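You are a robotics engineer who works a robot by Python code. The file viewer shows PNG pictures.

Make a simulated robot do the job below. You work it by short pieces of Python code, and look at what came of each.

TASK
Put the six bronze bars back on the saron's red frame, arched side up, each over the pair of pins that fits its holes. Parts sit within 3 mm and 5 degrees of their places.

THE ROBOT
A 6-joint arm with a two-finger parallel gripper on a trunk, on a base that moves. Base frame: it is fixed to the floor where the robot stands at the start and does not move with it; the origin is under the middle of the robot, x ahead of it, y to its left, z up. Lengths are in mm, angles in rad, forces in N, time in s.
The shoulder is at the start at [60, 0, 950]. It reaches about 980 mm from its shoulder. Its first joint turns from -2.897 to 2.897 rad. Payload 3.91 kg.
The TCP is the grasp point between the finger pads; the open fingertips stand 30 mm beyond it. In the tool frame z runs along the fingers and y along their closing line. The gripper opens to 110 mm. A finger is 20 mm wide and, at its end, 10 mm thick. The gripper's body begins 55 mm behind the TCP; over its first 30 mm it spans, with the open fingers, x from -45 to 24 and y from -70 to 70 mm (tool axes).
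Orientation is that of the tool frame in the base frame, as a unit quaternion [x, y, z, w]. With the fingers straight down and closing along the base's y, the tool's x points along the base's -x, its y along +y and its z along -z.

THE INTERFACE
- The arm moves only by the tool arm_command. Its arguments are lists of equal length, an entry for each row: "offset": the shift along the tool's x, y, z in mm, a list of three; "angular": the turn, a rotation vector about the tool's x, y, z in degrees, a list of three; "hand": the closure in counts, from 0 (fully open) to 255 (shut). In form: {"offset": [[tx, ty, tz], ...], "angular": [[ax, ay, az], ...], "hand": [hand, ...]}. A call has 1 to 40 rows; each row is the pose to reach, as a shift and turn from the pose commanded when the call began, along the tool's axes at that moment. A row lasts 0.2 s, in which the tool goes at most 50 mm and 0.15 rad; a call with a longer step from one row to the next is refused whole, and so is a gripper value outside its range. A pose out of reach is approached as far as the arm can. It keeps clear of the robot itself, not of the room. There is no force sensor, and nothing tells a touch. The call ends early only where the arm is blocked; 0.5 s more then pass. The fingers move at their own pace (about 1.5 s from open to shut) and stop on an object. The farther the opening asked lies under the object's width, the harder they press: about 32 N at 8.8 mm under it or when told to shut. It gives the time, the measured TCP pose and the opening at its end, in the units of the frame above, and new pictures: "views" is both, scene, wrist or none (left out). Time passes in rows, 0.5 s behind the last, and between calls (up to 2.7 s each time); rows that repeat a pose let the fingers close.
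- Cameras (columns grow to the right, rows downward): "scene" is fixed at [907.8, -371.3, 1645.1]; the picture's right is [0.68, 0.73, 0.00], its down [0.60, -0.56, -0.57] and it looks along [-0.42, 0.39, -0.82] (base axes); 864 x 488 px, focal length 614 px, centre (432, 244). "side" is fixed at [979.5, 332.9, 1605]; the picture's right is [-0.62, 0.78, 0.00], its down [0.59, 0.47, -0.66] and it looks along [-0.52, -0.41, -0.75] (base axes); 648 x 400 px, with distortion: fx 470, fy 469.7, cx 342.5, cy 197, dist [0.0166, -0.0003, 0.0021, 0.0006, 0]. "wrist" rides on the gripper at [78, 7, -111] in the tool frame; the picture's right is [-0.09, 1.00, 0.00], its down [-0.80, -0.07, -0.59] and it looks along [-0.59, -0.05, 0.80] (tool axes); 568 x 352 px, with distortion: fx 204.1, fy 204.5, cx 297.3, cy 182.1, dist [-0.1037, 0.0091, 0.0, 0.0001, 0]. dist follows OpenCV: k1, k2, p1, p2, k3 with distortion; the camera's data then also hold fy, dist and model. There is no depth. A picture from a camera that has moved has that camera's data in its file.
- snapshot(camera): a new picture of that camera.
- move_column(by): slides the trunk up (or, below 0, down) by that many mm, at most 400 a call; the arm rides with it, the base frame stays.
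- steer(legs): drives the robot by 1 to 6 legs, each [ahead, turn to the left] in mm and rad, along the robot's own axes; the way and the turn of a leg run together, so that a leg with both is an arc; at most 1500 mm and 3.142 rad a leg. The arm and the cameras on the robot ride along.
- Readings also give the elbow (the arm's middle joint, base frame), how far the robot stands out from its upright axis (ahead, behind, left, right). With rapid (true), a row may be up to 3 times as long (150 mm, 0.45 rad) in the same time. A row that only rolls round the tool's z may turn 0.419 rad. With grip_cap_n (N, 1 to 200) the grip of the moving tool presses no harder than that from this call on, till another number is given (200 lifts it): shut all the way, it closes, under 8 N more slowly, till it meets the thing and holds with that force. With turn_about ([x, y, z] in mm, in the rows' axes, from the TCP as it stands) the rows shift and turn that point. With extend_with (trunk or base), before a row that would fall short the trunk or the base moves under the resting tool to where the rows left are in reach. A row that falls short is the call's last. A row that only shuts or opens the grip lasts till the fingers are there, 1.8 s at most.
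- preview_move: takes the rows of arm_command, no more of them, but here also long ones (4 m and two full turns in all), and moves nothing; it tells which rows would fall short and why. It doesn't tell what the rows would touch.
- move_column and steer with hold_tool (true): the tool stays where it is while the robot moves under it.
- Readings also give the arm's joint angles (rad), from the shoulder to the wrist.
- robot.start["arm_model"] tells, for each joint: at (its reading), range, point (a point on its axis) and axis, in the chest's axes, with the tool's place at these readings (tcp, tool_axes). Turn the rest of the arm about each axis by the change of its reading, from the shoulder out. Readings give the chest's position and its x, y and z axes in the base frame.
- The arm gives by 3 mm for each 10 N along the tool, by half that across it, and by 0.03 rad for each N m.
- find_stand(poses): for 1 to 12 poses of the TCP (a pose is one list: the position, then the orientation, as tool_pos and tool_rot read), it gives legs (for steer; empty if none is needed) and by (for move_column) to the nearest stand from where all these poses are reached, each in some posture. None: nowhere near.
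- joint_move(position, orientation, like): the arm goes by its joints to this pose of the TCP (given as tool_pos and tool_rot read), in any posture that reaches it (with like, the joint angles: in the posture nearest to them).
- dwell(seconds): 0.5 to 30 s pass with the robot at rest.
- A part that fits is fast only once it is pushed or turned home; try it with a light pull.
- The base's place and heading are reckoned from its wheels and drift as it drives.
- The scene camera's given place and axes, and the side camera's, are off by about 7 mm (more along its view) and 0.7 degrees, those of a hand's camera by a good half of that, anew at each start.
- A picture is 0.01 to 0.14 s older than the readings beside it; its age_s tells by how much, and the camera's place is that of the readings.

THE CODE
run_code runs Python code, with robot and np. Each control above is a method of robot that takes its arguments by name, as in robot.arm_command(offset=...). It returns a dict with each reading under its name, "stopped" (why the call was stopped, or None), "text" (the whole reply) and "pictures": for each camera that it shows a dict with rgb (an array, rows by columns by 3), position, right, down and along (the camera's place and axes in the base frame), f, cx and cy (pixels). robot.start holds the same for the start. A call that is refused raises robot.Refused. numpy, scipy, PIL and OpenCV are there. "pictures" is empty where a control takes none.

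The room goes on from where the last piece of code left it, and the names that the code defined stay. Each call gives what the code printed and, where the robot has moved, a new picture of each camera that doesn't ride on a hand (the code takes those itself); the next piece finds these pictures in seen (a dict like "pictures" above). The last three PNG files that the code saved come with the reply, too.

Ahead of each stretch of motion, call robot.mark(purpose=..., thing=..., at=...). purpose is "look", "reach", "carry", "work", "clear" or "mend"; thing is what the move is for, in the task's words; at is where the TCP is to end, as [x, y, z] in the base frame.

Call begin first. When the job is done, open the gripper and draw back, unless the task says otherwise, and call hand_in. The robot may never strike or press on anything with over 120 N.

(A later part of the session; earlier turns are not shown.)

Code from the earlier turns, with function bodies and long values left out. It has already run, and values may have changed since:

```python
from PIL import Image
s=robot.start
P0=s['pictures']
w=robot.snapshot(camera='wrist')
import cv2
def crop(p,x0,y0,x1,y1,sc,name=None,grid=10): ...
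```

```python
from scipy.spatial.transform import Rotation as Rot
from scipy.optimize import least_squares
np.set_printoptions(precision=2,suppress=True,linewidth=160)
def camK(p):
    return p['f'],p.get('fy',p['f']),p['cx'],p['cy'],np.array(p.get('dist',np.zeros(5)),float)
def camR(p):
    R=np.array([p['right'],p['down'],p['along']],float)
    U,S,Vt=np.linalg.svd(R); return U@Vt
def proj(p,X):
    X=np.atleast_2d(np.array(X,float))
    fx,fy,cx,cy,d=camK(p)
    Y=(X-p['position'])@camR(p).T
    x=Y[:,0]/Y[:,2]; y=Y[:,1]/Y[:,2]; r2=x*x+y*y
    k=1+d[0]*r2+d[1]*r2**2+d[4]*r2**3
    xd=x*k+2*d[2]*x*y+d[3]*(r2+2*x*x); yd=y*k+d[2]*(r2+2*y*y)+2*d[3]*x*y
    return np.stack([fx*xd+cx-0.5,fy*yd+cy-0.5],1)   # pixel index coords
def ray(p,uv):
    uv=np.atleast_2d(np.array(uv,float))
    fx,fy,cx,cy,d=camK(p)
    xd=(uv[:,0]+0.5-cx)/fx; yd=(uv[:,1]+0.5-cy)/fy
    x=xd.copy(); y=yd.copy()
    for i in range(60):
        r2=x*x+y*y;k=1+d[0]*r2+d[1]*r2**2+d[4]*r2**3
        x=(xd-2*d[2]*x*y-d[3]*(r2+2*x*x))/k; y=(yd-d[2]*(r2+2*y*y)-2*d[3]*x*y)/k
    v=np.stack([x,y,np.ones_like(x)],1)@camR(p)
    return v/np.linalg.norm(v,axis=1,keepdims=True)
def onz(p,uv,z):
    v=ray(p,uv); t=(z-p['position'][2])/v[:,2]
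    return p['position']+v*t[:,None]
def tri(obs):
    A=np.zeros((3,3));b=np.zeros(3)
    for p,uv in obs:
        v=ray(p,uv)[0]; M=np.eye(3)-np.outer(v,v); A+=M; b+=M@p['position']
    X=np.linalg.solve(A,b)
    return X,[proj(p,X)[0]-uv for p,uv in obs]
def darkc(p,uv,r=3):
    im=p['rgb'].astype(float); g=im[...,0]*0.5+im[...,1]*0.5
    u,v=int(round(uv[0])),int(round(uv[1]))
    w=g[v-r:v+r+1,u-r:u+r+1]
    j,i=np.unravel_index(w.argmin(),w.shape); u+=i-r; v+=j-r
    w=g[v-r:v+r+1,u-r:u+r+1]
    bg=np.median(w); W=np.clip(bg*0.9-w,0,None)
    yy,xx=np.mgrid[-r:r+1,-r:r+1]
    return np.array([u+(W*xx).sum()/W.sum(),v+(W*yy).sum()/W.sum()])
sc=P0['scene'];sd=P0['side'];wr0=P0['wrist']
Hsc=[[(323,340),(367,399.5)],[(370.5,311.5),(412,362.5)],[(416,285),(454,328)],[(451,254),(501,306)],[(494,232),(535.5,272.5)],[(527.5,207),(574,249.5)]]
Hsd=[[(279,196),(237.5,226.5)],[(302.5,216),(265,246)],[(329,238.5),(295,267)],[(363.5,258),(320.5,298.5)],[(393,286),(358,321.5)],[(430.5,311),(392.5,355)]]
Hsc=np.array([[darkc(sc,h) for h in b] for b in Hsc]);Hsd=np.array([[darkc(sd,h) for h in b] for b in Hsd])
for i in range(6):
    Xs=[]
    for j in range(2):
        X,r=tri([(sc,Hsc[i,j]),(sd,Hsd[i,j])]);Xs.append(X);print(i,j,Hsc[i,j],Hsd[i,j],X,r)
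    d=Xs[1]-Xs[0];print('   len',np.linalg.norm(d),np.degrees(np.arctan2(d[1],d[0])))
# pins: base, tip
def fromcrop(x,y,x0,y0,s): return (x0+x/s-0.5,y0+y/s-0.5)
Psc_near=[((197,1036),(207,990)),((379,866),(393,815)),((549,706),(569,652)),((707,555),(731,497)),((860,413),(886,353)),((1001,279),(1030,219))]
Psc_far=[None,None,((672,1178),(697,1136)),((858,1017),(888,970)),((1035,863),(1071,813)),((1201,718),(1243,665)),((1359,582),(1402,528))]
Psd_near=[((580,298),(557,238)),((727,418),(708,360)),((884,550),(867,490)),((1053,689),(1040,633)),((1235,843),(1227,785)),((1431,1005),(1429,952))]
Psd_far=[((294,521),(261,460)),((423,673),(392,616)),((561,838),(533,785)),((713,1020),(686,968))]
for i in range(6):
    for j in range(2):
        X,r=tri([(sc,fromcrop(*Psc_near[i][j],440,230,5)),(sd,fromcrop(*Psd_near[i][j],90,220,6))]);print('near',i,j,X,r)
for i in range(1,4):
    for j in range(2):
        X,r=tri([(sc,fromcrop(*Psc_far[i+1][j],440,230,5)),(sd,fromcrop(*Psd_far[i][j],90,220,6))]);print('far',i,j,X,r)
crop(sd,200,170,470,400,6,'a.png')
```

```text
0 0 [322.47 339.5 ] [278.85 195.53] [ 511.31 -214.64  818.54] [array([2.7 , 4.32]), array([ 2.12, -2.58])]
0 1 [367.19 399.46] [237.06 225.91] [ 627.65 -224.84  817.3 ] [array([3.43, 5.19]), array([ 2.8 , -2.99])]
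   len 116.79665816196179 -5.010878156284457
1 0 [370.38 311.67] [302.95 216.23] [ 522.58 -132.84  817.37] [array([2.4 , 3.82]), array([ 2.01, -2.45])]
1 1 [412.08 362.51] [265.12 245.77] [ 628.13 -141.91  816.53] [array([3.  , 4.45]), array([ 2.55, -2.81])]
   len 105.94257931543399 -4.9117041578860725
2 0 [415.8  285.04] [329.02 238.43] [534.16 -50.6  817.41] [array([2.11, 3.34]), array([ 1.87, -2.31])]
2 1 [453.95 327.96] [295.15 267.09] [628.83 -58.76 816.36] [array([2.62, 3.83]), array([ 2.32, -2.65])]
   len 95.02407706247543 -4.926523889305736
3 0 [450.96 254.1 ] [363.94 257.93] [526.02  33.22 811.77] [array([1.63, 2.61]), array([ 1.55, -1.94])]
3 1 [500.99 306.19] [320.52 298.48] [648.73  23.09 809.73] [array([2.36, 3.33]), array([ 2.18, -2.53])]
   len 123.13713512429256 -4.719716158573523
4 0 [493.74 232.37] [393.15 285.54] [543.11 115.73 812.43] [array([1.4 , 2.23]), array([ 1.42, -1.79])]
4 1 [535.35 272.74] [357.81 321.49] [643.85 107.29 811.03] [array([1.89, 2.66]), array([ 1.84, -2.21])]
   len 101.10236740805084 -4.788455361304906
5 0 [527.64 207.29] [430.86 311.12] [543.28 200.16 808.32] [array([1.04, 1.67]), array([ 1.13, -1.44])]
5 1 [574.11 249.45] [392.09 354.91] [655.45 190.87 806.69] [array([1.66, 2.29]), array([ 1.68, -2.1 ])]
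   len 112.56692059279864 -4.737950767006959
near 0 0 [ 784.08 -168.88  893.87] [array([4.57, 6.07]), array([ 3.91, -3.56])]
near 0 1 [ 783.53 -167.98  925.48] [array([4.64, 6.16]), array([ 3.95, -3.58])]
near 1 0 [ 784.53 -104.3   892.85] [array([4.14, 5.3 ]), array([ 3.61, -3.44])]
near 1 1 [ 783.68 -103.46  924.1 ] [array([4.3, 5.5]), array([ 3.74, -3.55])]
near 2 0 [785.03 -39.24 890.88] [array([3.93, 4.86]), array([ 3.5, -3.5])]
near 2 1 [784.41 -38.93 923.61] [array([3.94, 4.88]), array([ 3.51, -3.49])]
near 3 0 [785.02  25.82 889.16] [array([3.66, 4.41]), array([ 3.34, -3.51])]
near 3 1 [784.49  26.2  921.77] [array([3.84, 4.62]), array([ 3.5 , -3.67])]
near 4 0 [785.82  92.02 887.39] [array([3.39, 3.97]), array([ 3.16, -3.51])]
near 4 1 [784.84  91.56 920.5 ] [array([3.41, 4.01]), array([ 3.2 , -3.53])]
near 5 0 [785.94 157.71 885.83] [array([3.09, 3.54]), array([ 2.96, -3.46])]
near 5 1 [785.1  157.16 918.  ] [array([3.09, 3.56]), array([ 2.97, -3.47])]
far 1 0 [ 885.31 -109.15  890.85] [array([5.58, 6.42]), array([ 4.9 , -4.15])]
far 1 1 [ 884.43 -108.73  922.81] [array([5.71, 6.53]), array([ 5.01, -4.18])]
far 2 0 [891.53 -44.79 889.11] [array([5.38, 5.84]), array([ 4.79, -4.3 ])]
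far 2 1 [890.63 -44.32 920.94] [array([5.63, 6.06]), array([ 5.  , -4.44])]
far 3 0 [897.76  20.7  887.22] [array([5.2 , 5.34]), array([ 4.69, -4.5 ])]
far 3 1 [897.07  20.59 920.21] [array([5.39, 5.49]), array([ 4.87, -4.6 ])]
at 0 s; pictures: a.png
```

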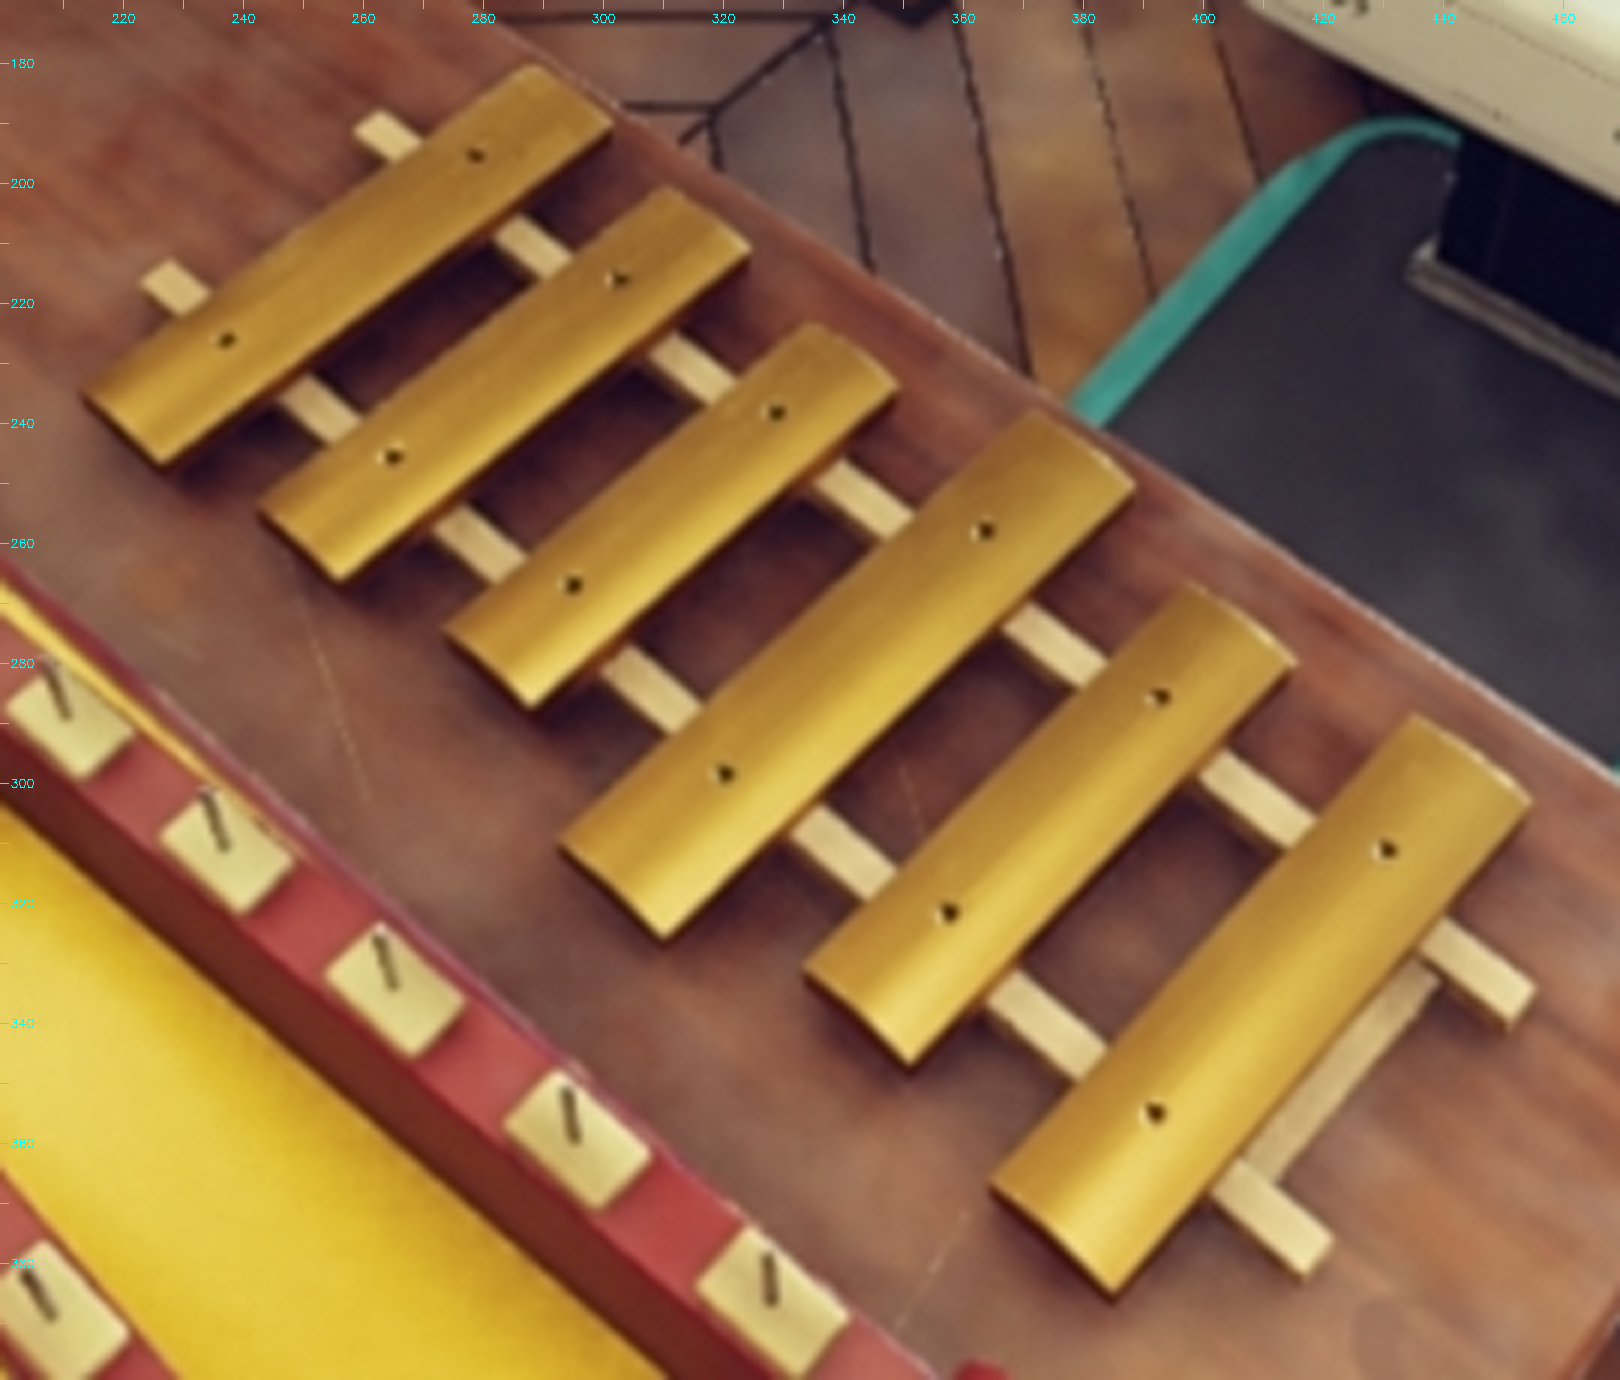

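```python
crop(wr0,285,130,505,225,8,'a.png')
Csc=[[(72,760),(200,681),(606,1218),(470,1315)],[(320,640),(437,560),(813,1018),(693,1104)],[(558,512),(664,446),(1004,832),(898,908)],[(709,343),(820,272),(1270,741),(1158,825)],[(944,248),(1040,192),(1412,551),(1316,624)],[(1104,118),(1200,63),(1615,443),(1523,513)]]
Csd=[[(535,65),(613,122),(162,464),(82,394)],[(668,186),(751,248),(340,581),(259,511)],[(812,320),(899,385),(531,708),(444,632)],[(1036,408),(1135,486),(664,938),(559,845)],[(1194,585),(1297,662),(910,1064),(804,968)],[(1414,714),(1532,800),(1114,1294),(990,1187)]]
Rsc=[(64,957),(92,992),(1347,113),(1372,137),(250,1222),(279,1260),(1556,294),(1582,321)]
Rsd=[(381,110),(353,131),(1536,990),(1509,1026),(169,260),(141,282),(1334,1241),(1305,1277)]
Hw0={(0,0):(953/3-.5,492/3-.5),(0,1):(945/3-.5,604/3-.5),(1,0):(1058/3-.5,498/3-.5),(1,1):(1038/3-.5,602/3-.5),(2,1):(1133/3-.5,596/3-.5),(3,0):(1261/3-.5,491/3-.5),(4,0):(1350/3-.5,501/3-.5),(5,0):(1434/3-.5,495/3-.5),(5,1):(1379/3-.5,599/3-.5)}
Hw0={k:darkc(wr0,v,2) for k,v in Hw0.items()}
def adj(p,x):
    # x: 3 shift + 3 rot (in the camera's own axes)
    R=camR(p); q=dict(p)
    R2=Rot.from_rotvec(x[3:]).as_matrix()@R
    q['position']=p['position']+x[:3]@R
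    q['right'],q['down'],q['along']=R2
    return q
obs=[] # (cam,ptname,uv,sigma)
for i in range(6):
    for j in range(2):
        obs+= [('sc',('h',i,j),Hsc[i,j],.25),('sd',('h',i,j),Hsd[i,j],.25)]
        obs+= [('sc',('pn',i,j),fromcrop(*Psc_near[i][j],440,230,5),.5),('sd',('pn',i,j),fromcrop(*Psd_near[i][j],90,220,6),.5)]
    for j in range(4):
        obs+= [('sc',('c',i,j),fromcrop(*Csc[i][j],280,175,5),.6),('sd',('c',i,j),fromcrop(*Csd[i][j],200,170,6),.6)]
for i in range(1,4):
    for j in range(2):
        obs+=[('sc',('pf',i,j),fromcrop(*Psc_far[i+1][j],440,230,5),.5),('sd',('pf',i,j),fromcrop(*Psd_far[i][j],90,220,6),.5)]
for j in range(8):
    obs+=[('sc',('r',j),fromcrop(*Rsc[j],280,175,5),.6),('sd',('r',j),fromcrop(*Rsd[j],200,170,6),.6)]
obs+=[('sc',('t',),(539.5,158.5),1),('sd',('t',),(509.5,327.2),1)]
for k,v in Hw0.items(): obs.append(('w',('h',)+k,v,.4))
names=sorted({o[1] for o in obs},key=str); idx={n:i for i,n in enumerate(names)}
cams={'sc':sc,'sd':sd,'w':wr0}
X0=np.array([tri([(cams[o[0]],o[2]) for o in obs if o[1]==n])[0] for n in names])
def res(x):
    c={'sc':adj(sc,x[0:6]),'sd':adj(sd,x[6:12]),'w':adj(wr0,x[12:18])}
    X=x[18:].reshape(-1,3); r=[]
    for k in c:
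        oo=[o for o in obs if o[0]==k]
        r.append(((proj(c[k],X[[idx[o[1]] for o in oo]])-np.array([o[2] for o in oo]))/np.array([o[3] for o in oo])[:,None]).ravel())
    s=np.array([4,4,7,.008,.008,.008]); r+=[x[0:6]/s,x[6:12]/s,x[12:18]/(s*.6)]
    for grp in ([n for n in names if n[0]=='r'],[n for n in names if n[0] in('pn','pf') and n[2]==0],[n for n in names if n[0] in('pn','pf') and n[2]==1]):
        z=X[[idx[n] for n in grp],2]; r.append((z-z.mean())/.2)
    for i in range(6):
        r.append([(X[idx[('h',i,0)],2]-X[idx[('h',i,1)],2])/.2])
        z=X[[idx[('c',i,j)] for j in range(4)],2]; r.append((z-z.mean())/.5)
    return np.concatenate(r)
sol=least_squares(res,np.r_[np.zeros(18),X0.ravel()],x_scale=np.r_[np.tile([1,1,1,.001,.001,.001],3),np.ones(X0.size)])
print(sol.cost,len(sol.fun));x=sol.x
for k in range(3): print(x[6*k:6*k+3],np.degrees(x[6*k+3:6*k+6]))
X=x[18:].reshape(-1,3); PT={n:X[idx[n]] for n in names}
for n in names:
    if n[0]!='c': print(n,PT[n])
for i in range(6):
    c=np.array([PT[('c',i,j)] for j in range(4)]);h0,h1=PT[('h',i,0)],PT[('h',i,1)];d=h1-h0
    print(i,'ctr',c.mean(0),(h0+h1)/2,'w',np.linalg.norm(c[0]-c[1]).round(1),np.linalg.norm(c[2]-c[3]).round(1),'L',np.linalg.norm(c[0]-c[3]).round(1),np.linalg.norm(c[2]-c[1]).round(1),'sp',np.linalg.norm(d).round(1),np.degrees(np.arctan2(d[1],d[0])).round(2))
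sc1,sd1,w1=adj(sc,x[0:6]),adj(sd,x[6:12]),adj(wr0,x[12:18])
crop(sc,350,270,490,400,12,'b.png')
crop(sc,70,40,260,210,8,'c.png')
```

```text
91.83211747700297 344
[  1.86   3.02 -12.83] [ 0.   -0.29  0.61]
[ 1.94 -3.26  9.67] [-0.03  0.03 -0.53]
[ 1.17 -0.43  1.1 ] [-0.55  0.62  0.36]
('h', 0, 0) [ 514.17 -213.94  821.04]
('h', 0, 1) [ 630.73 -223.97  821.07]
('h', 1, 0) [ 526.7  -131.81  822.35]
('h', 1, 1) [ 632.13 -140.81  822.39]
('h', 2, 0) [539.29 -49.77 824.33]
('h', 2, 1) [633.57 -57.66 824.34]
('h', 3, 0) [533.43  32.65 821.61]
('h', 3, 1) [654.77  23.26 821.57]
('h', 4, 0) [550.17 115.17 823.7 ]
('h', 4, 1) [650.39 106.55 823.75]
('h', 5, 0) [551.85 197.81 822.95]
('h', 5, 1) [663.28 188.49 823.12]
('pf', 1, 0) [ 888.04 -108.2   901.35]
('pf', 1, 1) [ 887.01 -107.71  932.81]
('pf', 2, 0) [894.33 -44.24 901.34]
('pf', 2, 1) [893.25 -43.67 932.8 ]
('pf', 3, 0) [900.61  20.58 901.33]
('pf', 3, 1) [899.72  20.71 932.83]
('pn', 0, 0) [ 787.22 -167.66  901.34]
('pn', 0, 1) [ 786.5  -166.73  932.79]
('pn', 1, 0) [ 787.98 -103.11  901.34]
('pn', 1, 1) [ 786.99 -102.22  932.79]
('pn', 2, 0) [788.84 -38.35 901.33]
('pn', 2, 1) [787.92 -37.84 932.82]
('pn', 3, 0) [789.21  26.14 901.33]
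('pn', 3, 1) [788.34  26.77 932.82]
('pn', 4, 0) [790.4   91.46 901.34]
('pn', 4, 1) [789.07  91.36 932.84]
('pn', 5, 0) [790.9  155.98 901.35]
('pn', 5, 1) [789.91 155.69 932.82]
('r', 0) [ 511.26 -269.57  806.49]
('r', 1) [ 525.77 -270.02  806.49]
('r', 2) [555.45 253.52 806.5 ]
('r', 3) [569.34 252.31 806.48]
('r', 4) [ 611.85 -277.82  806.5 ]
('r', 5) [ 625.66 -278.34  806.49]
('r', 6) [656.04 245.63 806.51]
('r', 7) [669.26 244.06 806.49]
('t',) [475.19 322.44 792.96]
0 ctr [ 572.56 -218.66  815.99] [ 572.45 -218.96  821.05] w 44.8 45.0 L 212.4 212.4 sp 117.0 -4.92
1 ctr [ 579.41 -136.43  817.07] [ 579.41 -136.31  822.37] w 44.5 42.5 L 191.5 192.6 sp 105.8 -4.88
2 ctr [586.53 -54.05 819.82] [586.43 -53.72 824.33] w 41.8 40.9 L 172.1 171.8 sp 94.6 -4.78
3 ctr [593.34  28.53 815.87] [594.1   27.95 821.59] w 46.5 45.9 L 223.4 222.3 sp 121.7 -4.42
4 ctr [600.04 111.17 818.64] [600.28 110.86 823.73] w 42.0 42.6 L 183.0 181.8 sp 100.6 -4.92
5 ctr [607.41 193.12 817.68] [607.56 193.15 823.03] w 44.1 43.8 L 203.7 201.9 sp 111.8 -4.78
at 0 s; pictures: a.png, b.png, c.png
```

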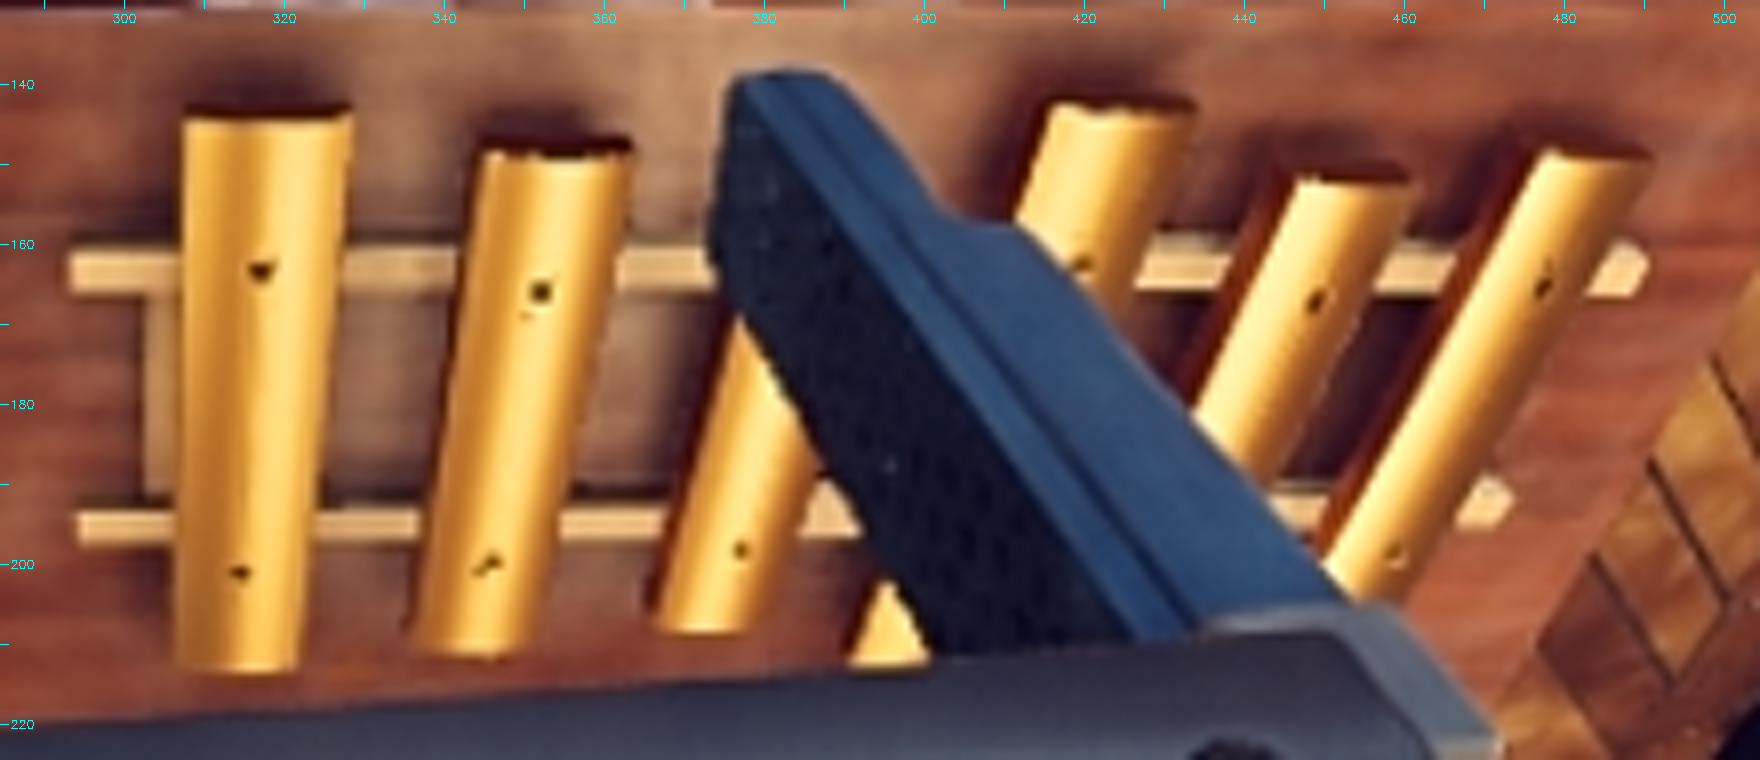

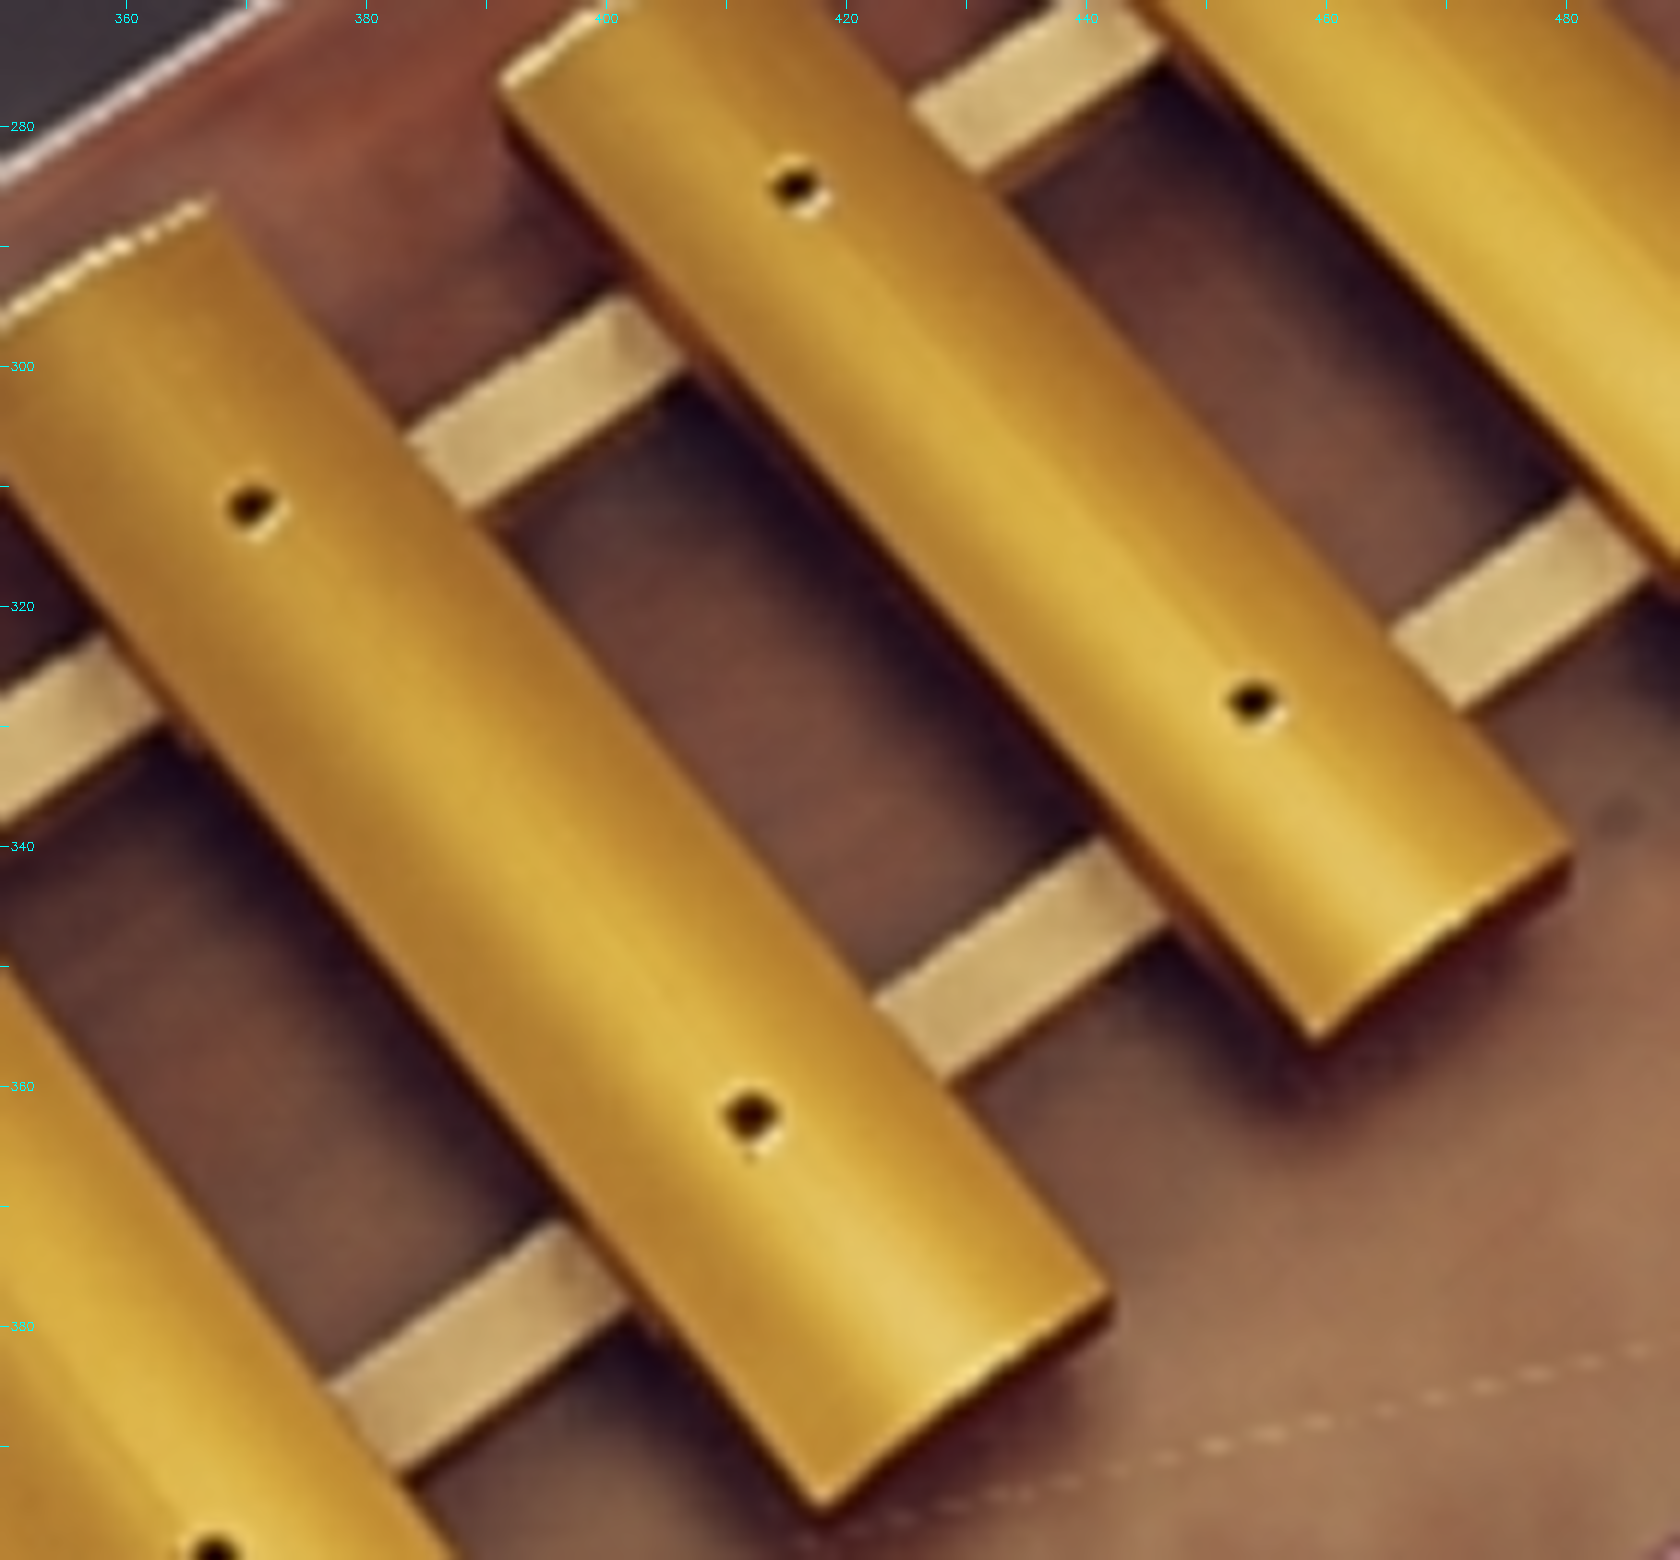

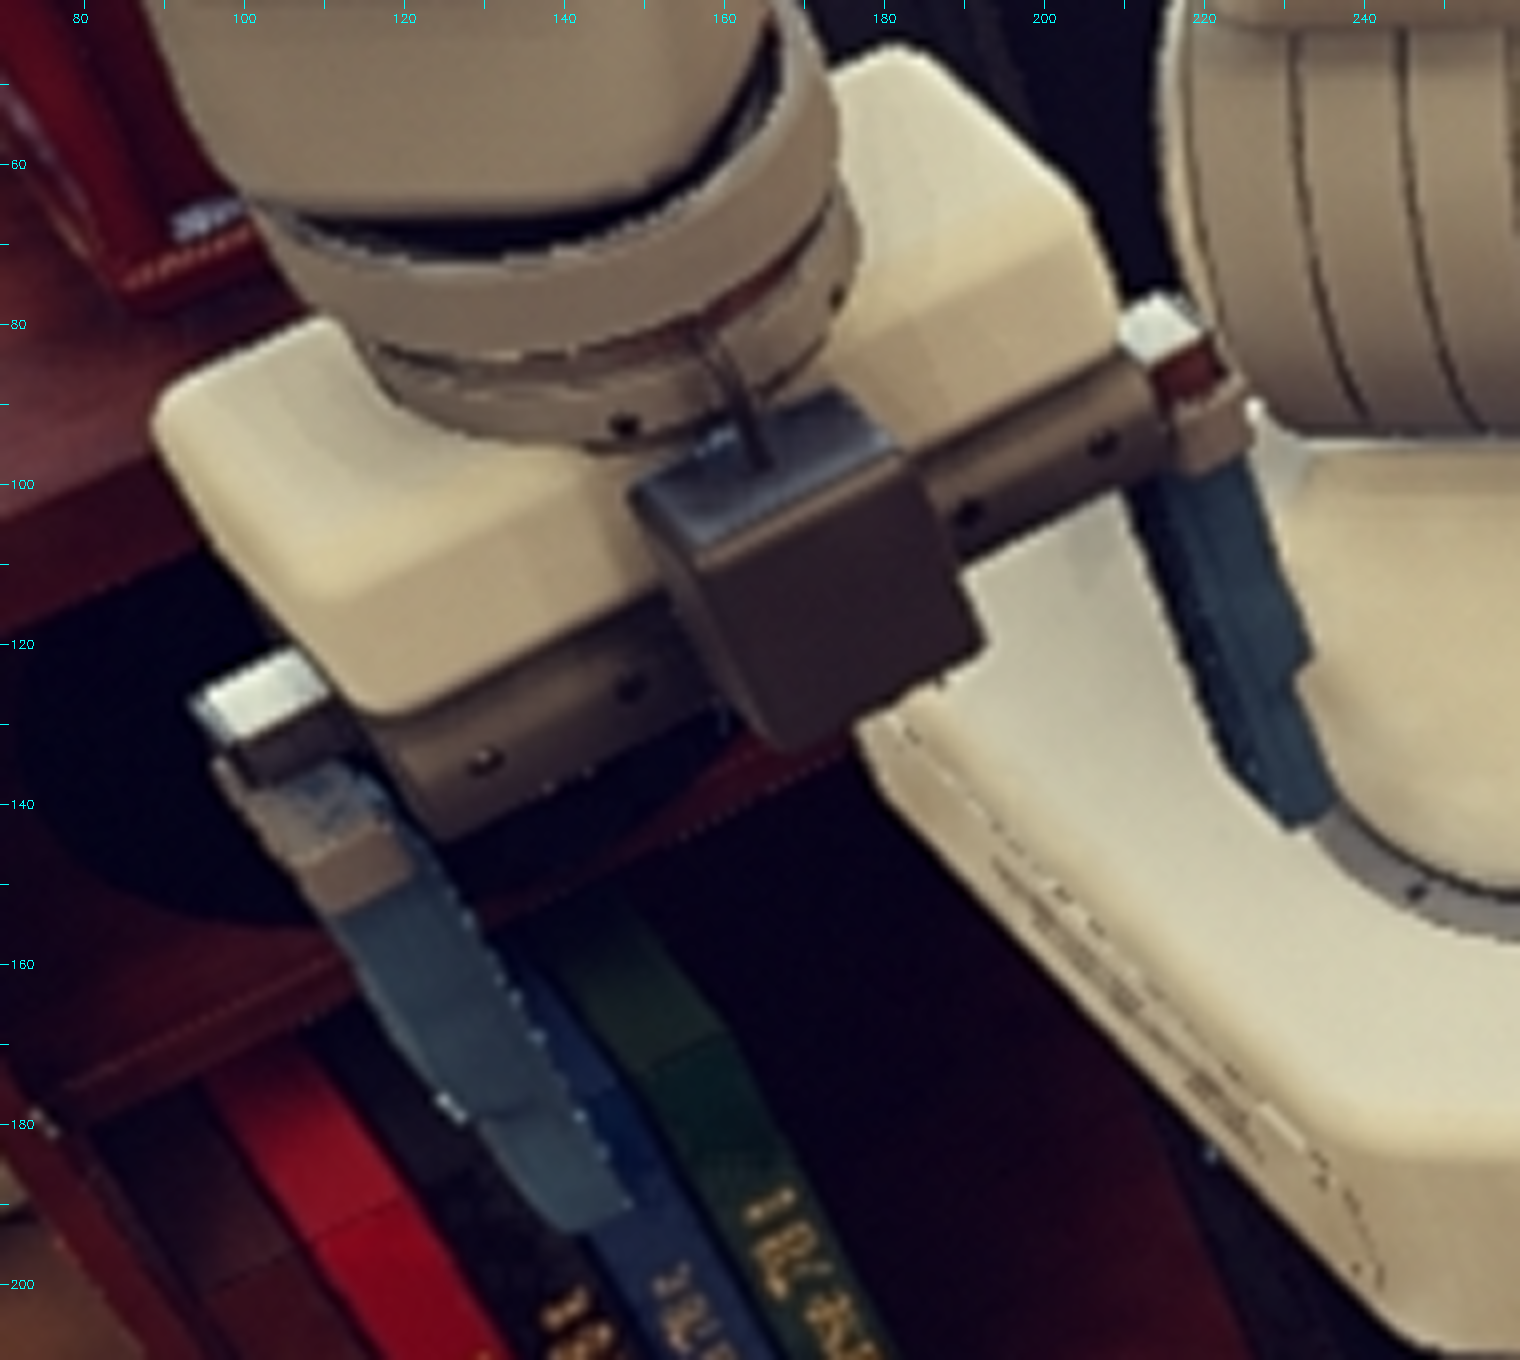

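```python
print('label',tri([(sc1,(291.5,185)),(sd1,(423,168.2))]))
print('lamp',tri([(sc1,(355.5,145.5)),(sd1,(478,196.5))]))
for uv in [(100/2,970/2),(560/2,665/2),(800/2,505/2),(1078/2,319/2)]: print('table edge',onz(sc1,uv,793))
print('base front',onz(wr0,(1050/3,97/3),200),onz(wr0,(1050/3,97/3),100))
print('rail end +y',onz(sc1,fromcrop(1118,233,440,230,5),897),onz(sc1,fromcrop(1410,473,440,230,5),897))
print('rail end -y',onz(sd1,fromcrop(466,256,90,220,6),897),onz(sd1,fromcrop(258,404,90,220,6),897))
print('scroll -y',tri([(sc1,fromcrop(20,1104,440,230,5)),(sd1,fromcrop(470,110,90,220,6))]))
for z in (930,940,950):
    print(z,'scroll +y', onz(sc1,fromcrop(1588,440,440,230,5),z),onz(sc1,fromcrop(1085,130,440,230,5),z),'scroll -y',onz(sd1,fromcrop(93,365,90,220,6),z))
def quat(yaw): return (Rot.from_euler('z',yaw,degrees=True)*Rot.from_quat([0,1,0,0])).as_quat().tolist()
poses=[[572,-219,836]+quat(-5),[607,193,836]+quat(-5),[835,-170,990]+quat(-3),[852,150,990]+quat(-3),[852,150,930]+quat(-3)]
print(robot.find_stand(poses=poses))
```

```text
label (array([167.83, -42.33, 737.18]), [array([-0.04, -0.08]), array([-0.04,  0.06])])
lamp (array([169.9 , 115.15, 737.95]), [array([0.02, 0.04]), array([ 0.02, -0.03])])
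table edge [[ 426.74 -604.73  793.  ]]
table edge [[ 446.62 -249.69  793.  ]]
table edge [[459.1 -14.3 793. ]]
table edge [[476.21 319.8  793.  ]]
base front [[257.16  -5.37 200.  ]] [[256.44  16.83 100.  ]]
rail end +y [[803.56 197.39 897.  ]] [[904.24 191.79 897.  ]]
rail end -y [[ 797.13 -209.03  897.  ]] [[ 864.98 -215.17  897.  ]]
scroll -y (array([ 775.51, -218.64,  936.95]), [array([-0.64, -0.92]), array([-0.56,  0.5 ])])
930 scroll +y [[931.59 210.87 930.  ]] [[781.83 194.33 930.  ]] scroll -y [[ 890.19 -235.85  930.  ]]
940 scroll +y [[931.38 202.75 940.  ]] [[783.68 186.44 940.  ]] scroll -y [[ 891.4  -227.42  940.  ]]
950 scroll +y [[931.16 194.64 950.  ]] [[785.54 178.56 950.  ]] scroll -y [[ 892.61 -218.99  950.  ]]
{'stopped': None, 'text': 'legs: [[0.0, -0.321], [237.2, 0.0], [0.0, 0.321]]\nby: 100.0', 'legs': [[0.0, -0.321], [237.2, 0.0], [0.0, 0.321]], 'by': 100.0, 'pictures': {}}
at 0 s; pictures: scene, side
```

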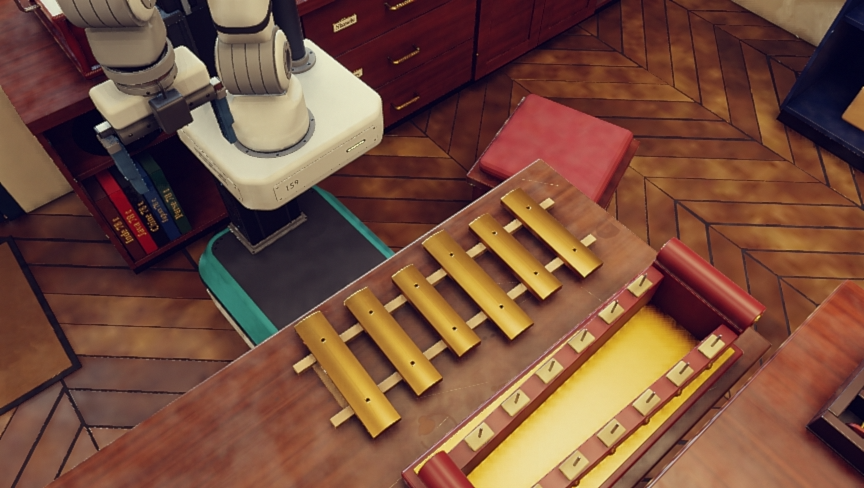

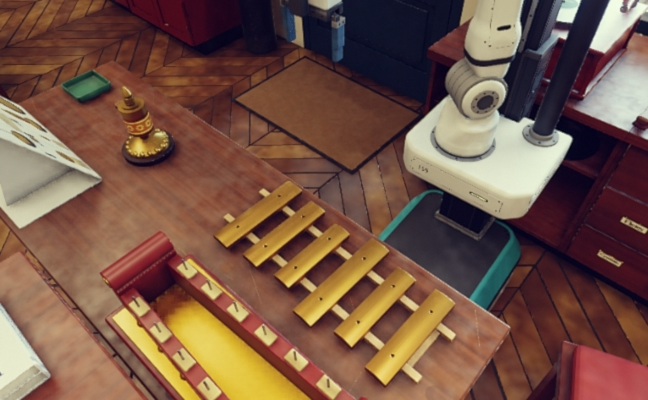

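```python
Rdown=Rot.from_quat([0,1,0,0])
def Ryaw(y): return Rot.from_euler('z',y,degrees=True)*Rdown
cmd={'p':np.array([341.5,-242.5,1122.0]),'R':Rdown}
def rows_for(path,base=None):
    b=base or cmd
    off=[b['R'].inv().apply(np.array(p,float)-b['p']).tolist() for p,R,h in path]
    ang=[np.degrees((b['R'].inv()*R).as_rotvec()).tolist() for p,R,h in path]
    return dict(offset=off,angular=ang,hand=[int(h) for p,R,h in path])
for dx in (130,170,200):
    path=[(np.array(p)-[dx,0,0],Ryaw(y),100) for p,y in [((572,-219,950),-5),((572,-219,834),-5),((572,-219,990),-5),((852,150,1000),-3),((852,150,928),-3),((835,-170,1000),-3),((835,-170,928),-3)]]
    r=robot.preview_move(**rows_for(path));print(dx,r['text'])
    print(robot.find_stand(poses=[list(p)+R.as_quat().tolist() for p,R,h in path])['text'])
```

```text
130 every row is in reach
legs: [[75.0, 0.0]]
by: 100.0
170 every row is in reach
legs: [[75.0, 0.0]]
by: 0.0
200 every row is in reach
legs: [[75.0, 0.0]]
by: 0.0
at 0 s; pictures: scene, side
```

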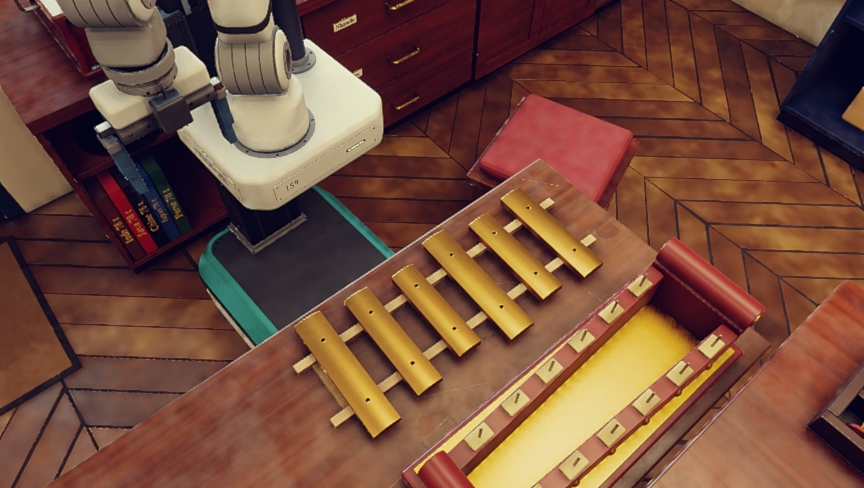

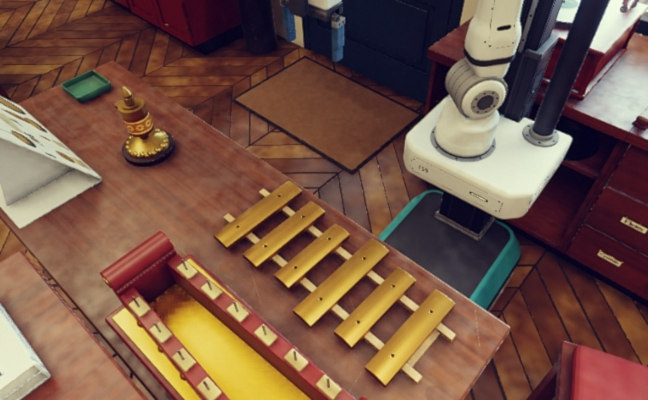

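```python
leg=onz(w1,(1150/3,250/3),0)[0]; st=onz(w1,(1300/3,65/3),0)[0]; st2=onz(w1,(1313/3,230/3),0)[0]
print(leg,st,st2)
if leg[0]>460 and st[1]>320 and st2[1]>320:
    robot.mark(purpose='reach',thing='bronze bars',at=[511,-243,1122])
    r=robot.steer(legs=[[170,0]]);print(r['text'])
    W=[]
    w=robot.snapshot(camera='wrist')['pictures']['wrist'];W.append(w)
    print({k:v for k,v in w.items() if k!='rgb'})
    crop(w,200,0,568,240,5,'a.png')
```

```text
[506.95 224.31   0.  ] [201.31 461.63   0.  ] [479.19 544.7    0.  ]
clock: 1.9
tool_pos: [514.1, -243.1, 1122.7]
tool_rot: [0.001, 1.0, -0.001, 0.0]
gripper_width: 109.7
joint angles: [0.71, -0.093, 0.0, 1.833, 0.0, 1.403, -0.71]
elbow: [234.6, -2.0, 1349.5]
trunk travel left (down, up): [-375.0, 235.0]
robot x, y, heading: [172.1, 0.2, -0.001]
stands out: [397.0, 260.0, 263.0, 312.0]
chest position: [172.0, -0.2, 950.7]
chest axes: [[1.0, -0.001, -0.0003], [0.001, 1.0, 0.0], [0.0003, 0.0, 1.0]]
{'position': array([ 436.3, -234.1, 1233.6]), 'right': array([ 0.09,  1.  , -0.  ]), 'down': array([ 0.8 , -0.07,  0.59]), 'along': array([ 0.59, -0.05, -0.8 ]), 'f': 204.1, 'cx': 297.3, 'cy': 182.1, 'fy': 204.5, 'dist': array([-0.1 ,  0.01,  0.  ,  0.  ,  0.  ]), 'model': 'radial', 'age_s': 0.103}
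at 2 s; pictures: scene, side, a.png
```

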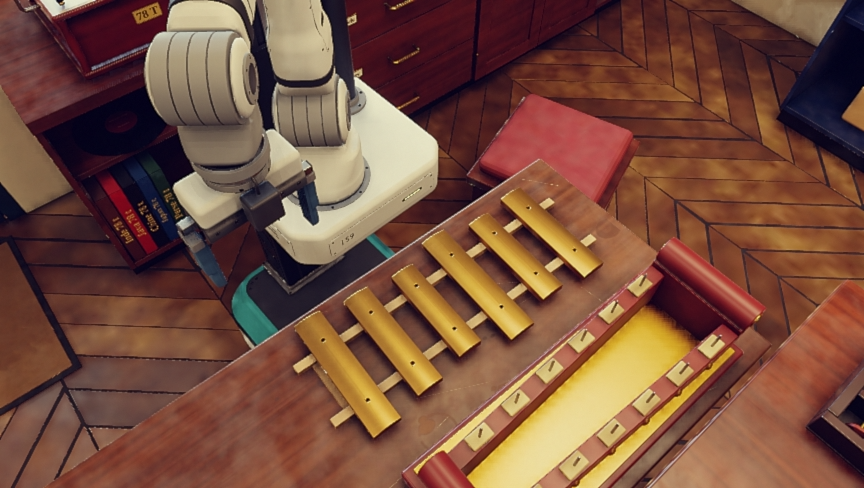

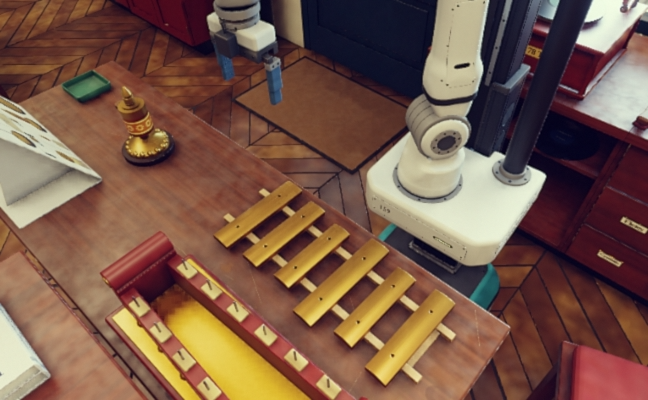

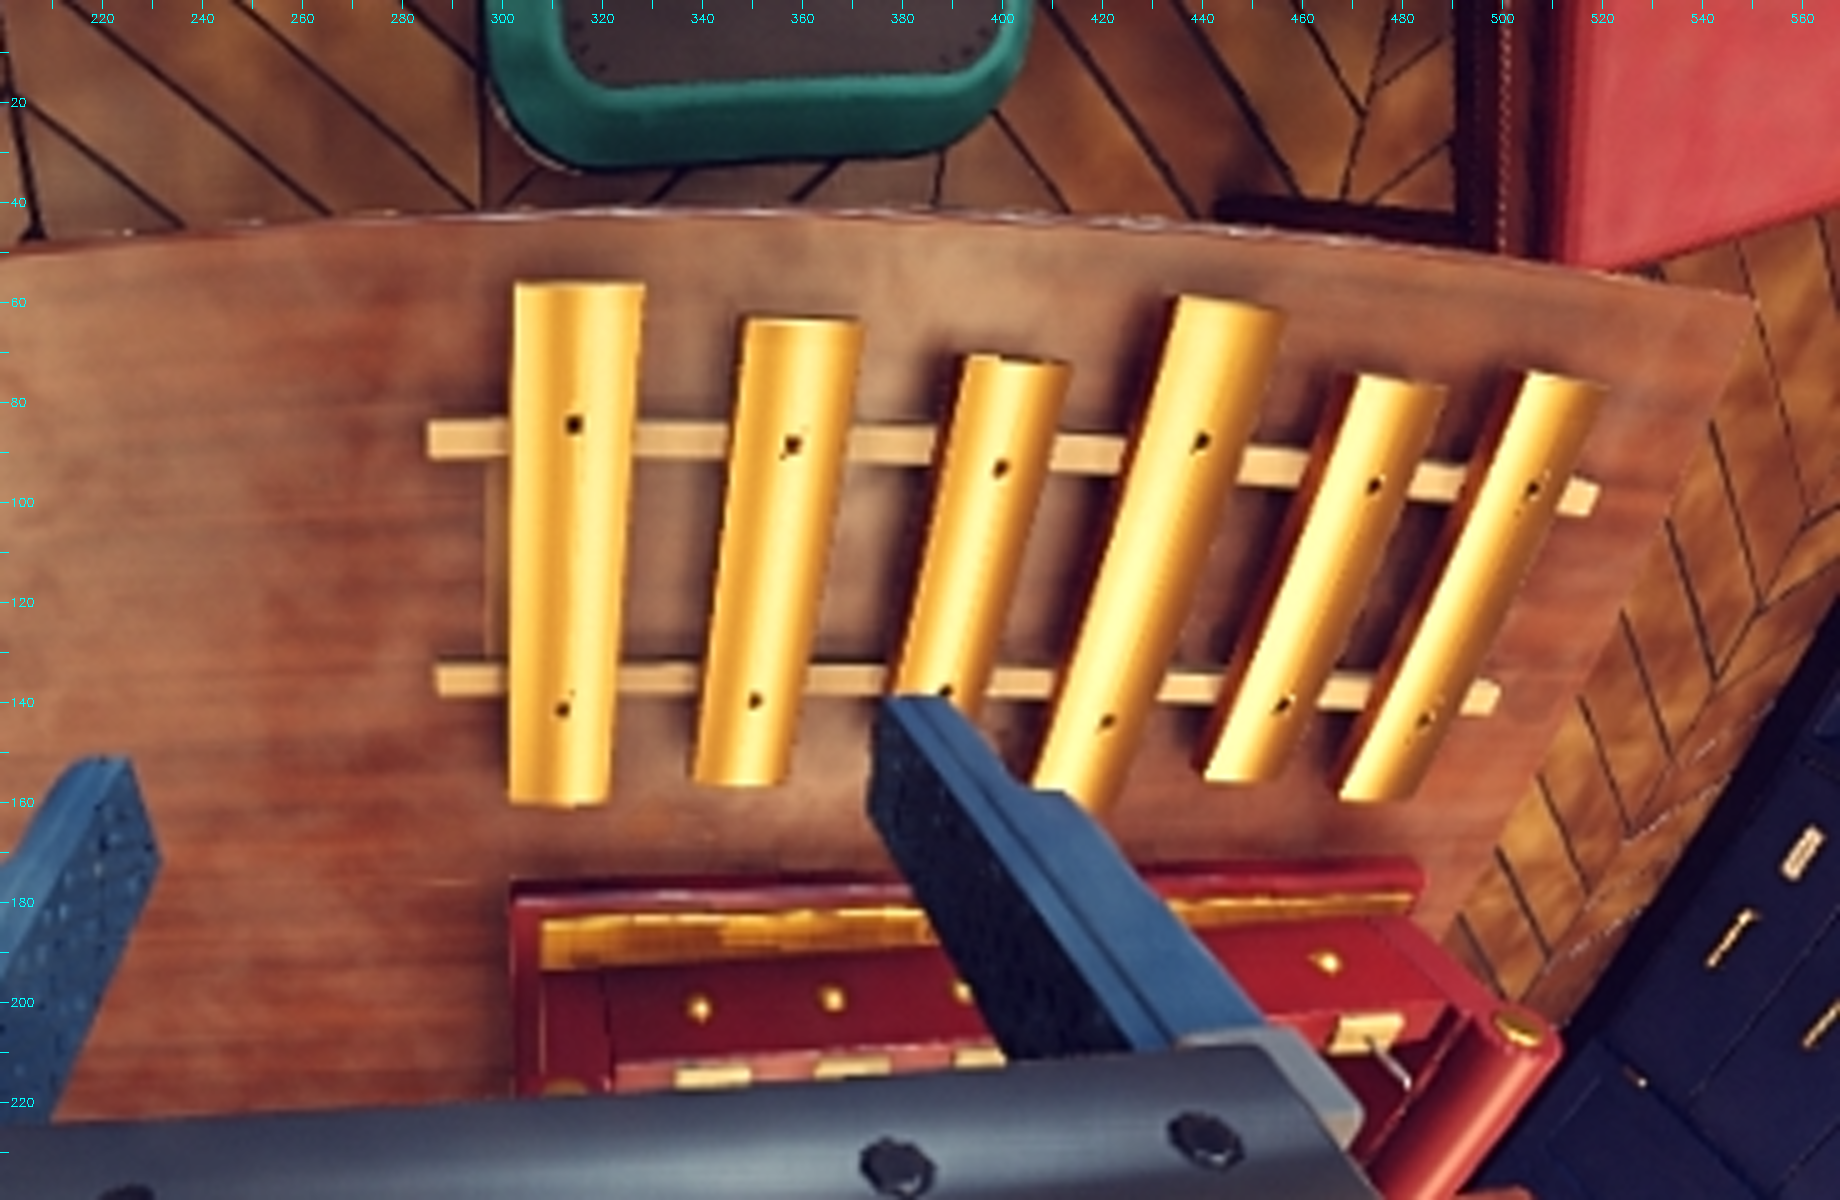

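```python
from scipy.spatial.transform import Slerp
cmd={'p':np.array([513.8,-242.9,1122.3]),'R':Ryaw(-0.06)}
def cnt(w): return int(round(255*(1-w/110)))
cur_hand=[0]
LOG=[]
def send(path,**kw):
    r=robot.arm_command(**rows_for(path),**kw)
    cmd['p']=np.array(path[-1][0],float);cmd['R']=path[-1][1];cur_hand[0]=path[-1][2]
    Rm=Rot.from_quat(r['tool_rot'])
    print('t',r['clock'],'stopped',r['stopped'],'cmd',cmd['p'],'meas',r['tool_pos'],'d',np.array(r['tool_pos'])-cmd['p'],'drot',np.degrees((Rm*cmd['R'].inv()).as_rotvec()),'w',r['gripper_width'],'chest',r['chest position'])
    LOG.append((cmd['p'].copy(),cmd['R'],{k:v for k,v in r.items() if k!='pictures'}))
    return r
def smooth(way,R1,h1=None,vmax=42,n=None,rad=45,hspan=(0,1),rspan=(0,1),start=None):
    # rounded polyline from the commanded pose, eased at both ends
    p0,R0,h0=start or (cmd['p'],cmd['R'],cur_hand[0])
    if h1 is None: h1=h0
    pts=[np.array(p0,float)]+[np.array(p,float) for p in way]
    dense=[pts[0]]
    for i in range(1,len(pts)-1):
        a,b,c=pts[i-1],pts[i],pts[i+1]
        la,lc=np.linalg.norm(b-a),np.linalg.norm(c-b)
        ra=min(rad,la*(0.95 if i==1 else .5));rc=min(rad,lc*(0.95 if i==len(pts)-2 else .5))
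        s=b-(b-a)/la*ra;e=b+(c-b)/lc*rc
        for t in np.linspace(0,1,15): dense.append((1-t)**2*s+2*t*(1-t)*b+t*t*e)
    dense.append(pts[-1]);dense=np.array(dense)
    L=np.r_[0,np.cumsum(np.linalg.norm(np.diff(dense,axis=0),axis=1))]
    if n is None: n=max(2,int(np.ceil(L[-1]/vmax*1.25)))
    t=np.linspace(0,1,401);v=np.minimum(1,np.minimum(t/.2,(1-t)/.2))+.05;S=np.cumsum(v);S=(S-S[0])/(S[-1]-S[0])
    sl=Slerp([0,1],Rot.concatenate([R0,R1]));out=[]
    for k in range(1,n+1):
        s=np.interp(k/n,t,S)
        p=np.array([np.interp(s*L[-1],L,dense[:,j]) for j in range(3)])
        fh=np.clip((s-hspan[0])/(hspan[1]-hspan[0]),0,1);fr=np.clip((s-rspan[0])/(rspan[1]-rspan[0]),0,1)
        out.append((p,sl(fr),int(round(h0+(h1-h0)*fh))))
    return out
def snap(cam='wrist',n=1):
    ps=[robot.snapshot(camera=cam)['pictures'][cam] for i in range(n)]
    p=dict(ps[0]);p['all']=[q['rgb'] for q in ps];p['rgb']=np.mean(p['all'],0).round().astype(np.uint8);return p
t=snap('wrist',4)
print([np.abs(a.astype(int)-W[0]['rgb']).mean() for a in t['all']]);W[0]=t
SC=[snap('scene',4)];SD=[snap('side',4)]
robot.mark(purpose='reach',thing='bronze bar',at=[572,-219,900])
r=send(smooth([(572,-219,960),(572,-219,900)],Ryaw(-4.8),cnt(68),hspan=(0,.6)))
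W.append(snap('wrist',4));SC.append(snap('scene',2));SD.append(snap('side',2))
crop(W[-1],130,0,568,240,4,'a.png')
```

```text
[np.float64(0.8564624013017499), np.float64(12.126265404929578), np.float64(5.423487182565087), np.float64(11.123586214255228)]
t 3.8 stopped None cmd [ 572. -219.  900.] meas [572.1, -220.0, 899.5] d [ 0.1 -1.  -0.5] drot [ 0.01  0.23 -0.13] w 68.6 chest [171.7, -0.1, 950.8]
at 4 s; pictures: scene, side, a.png
```

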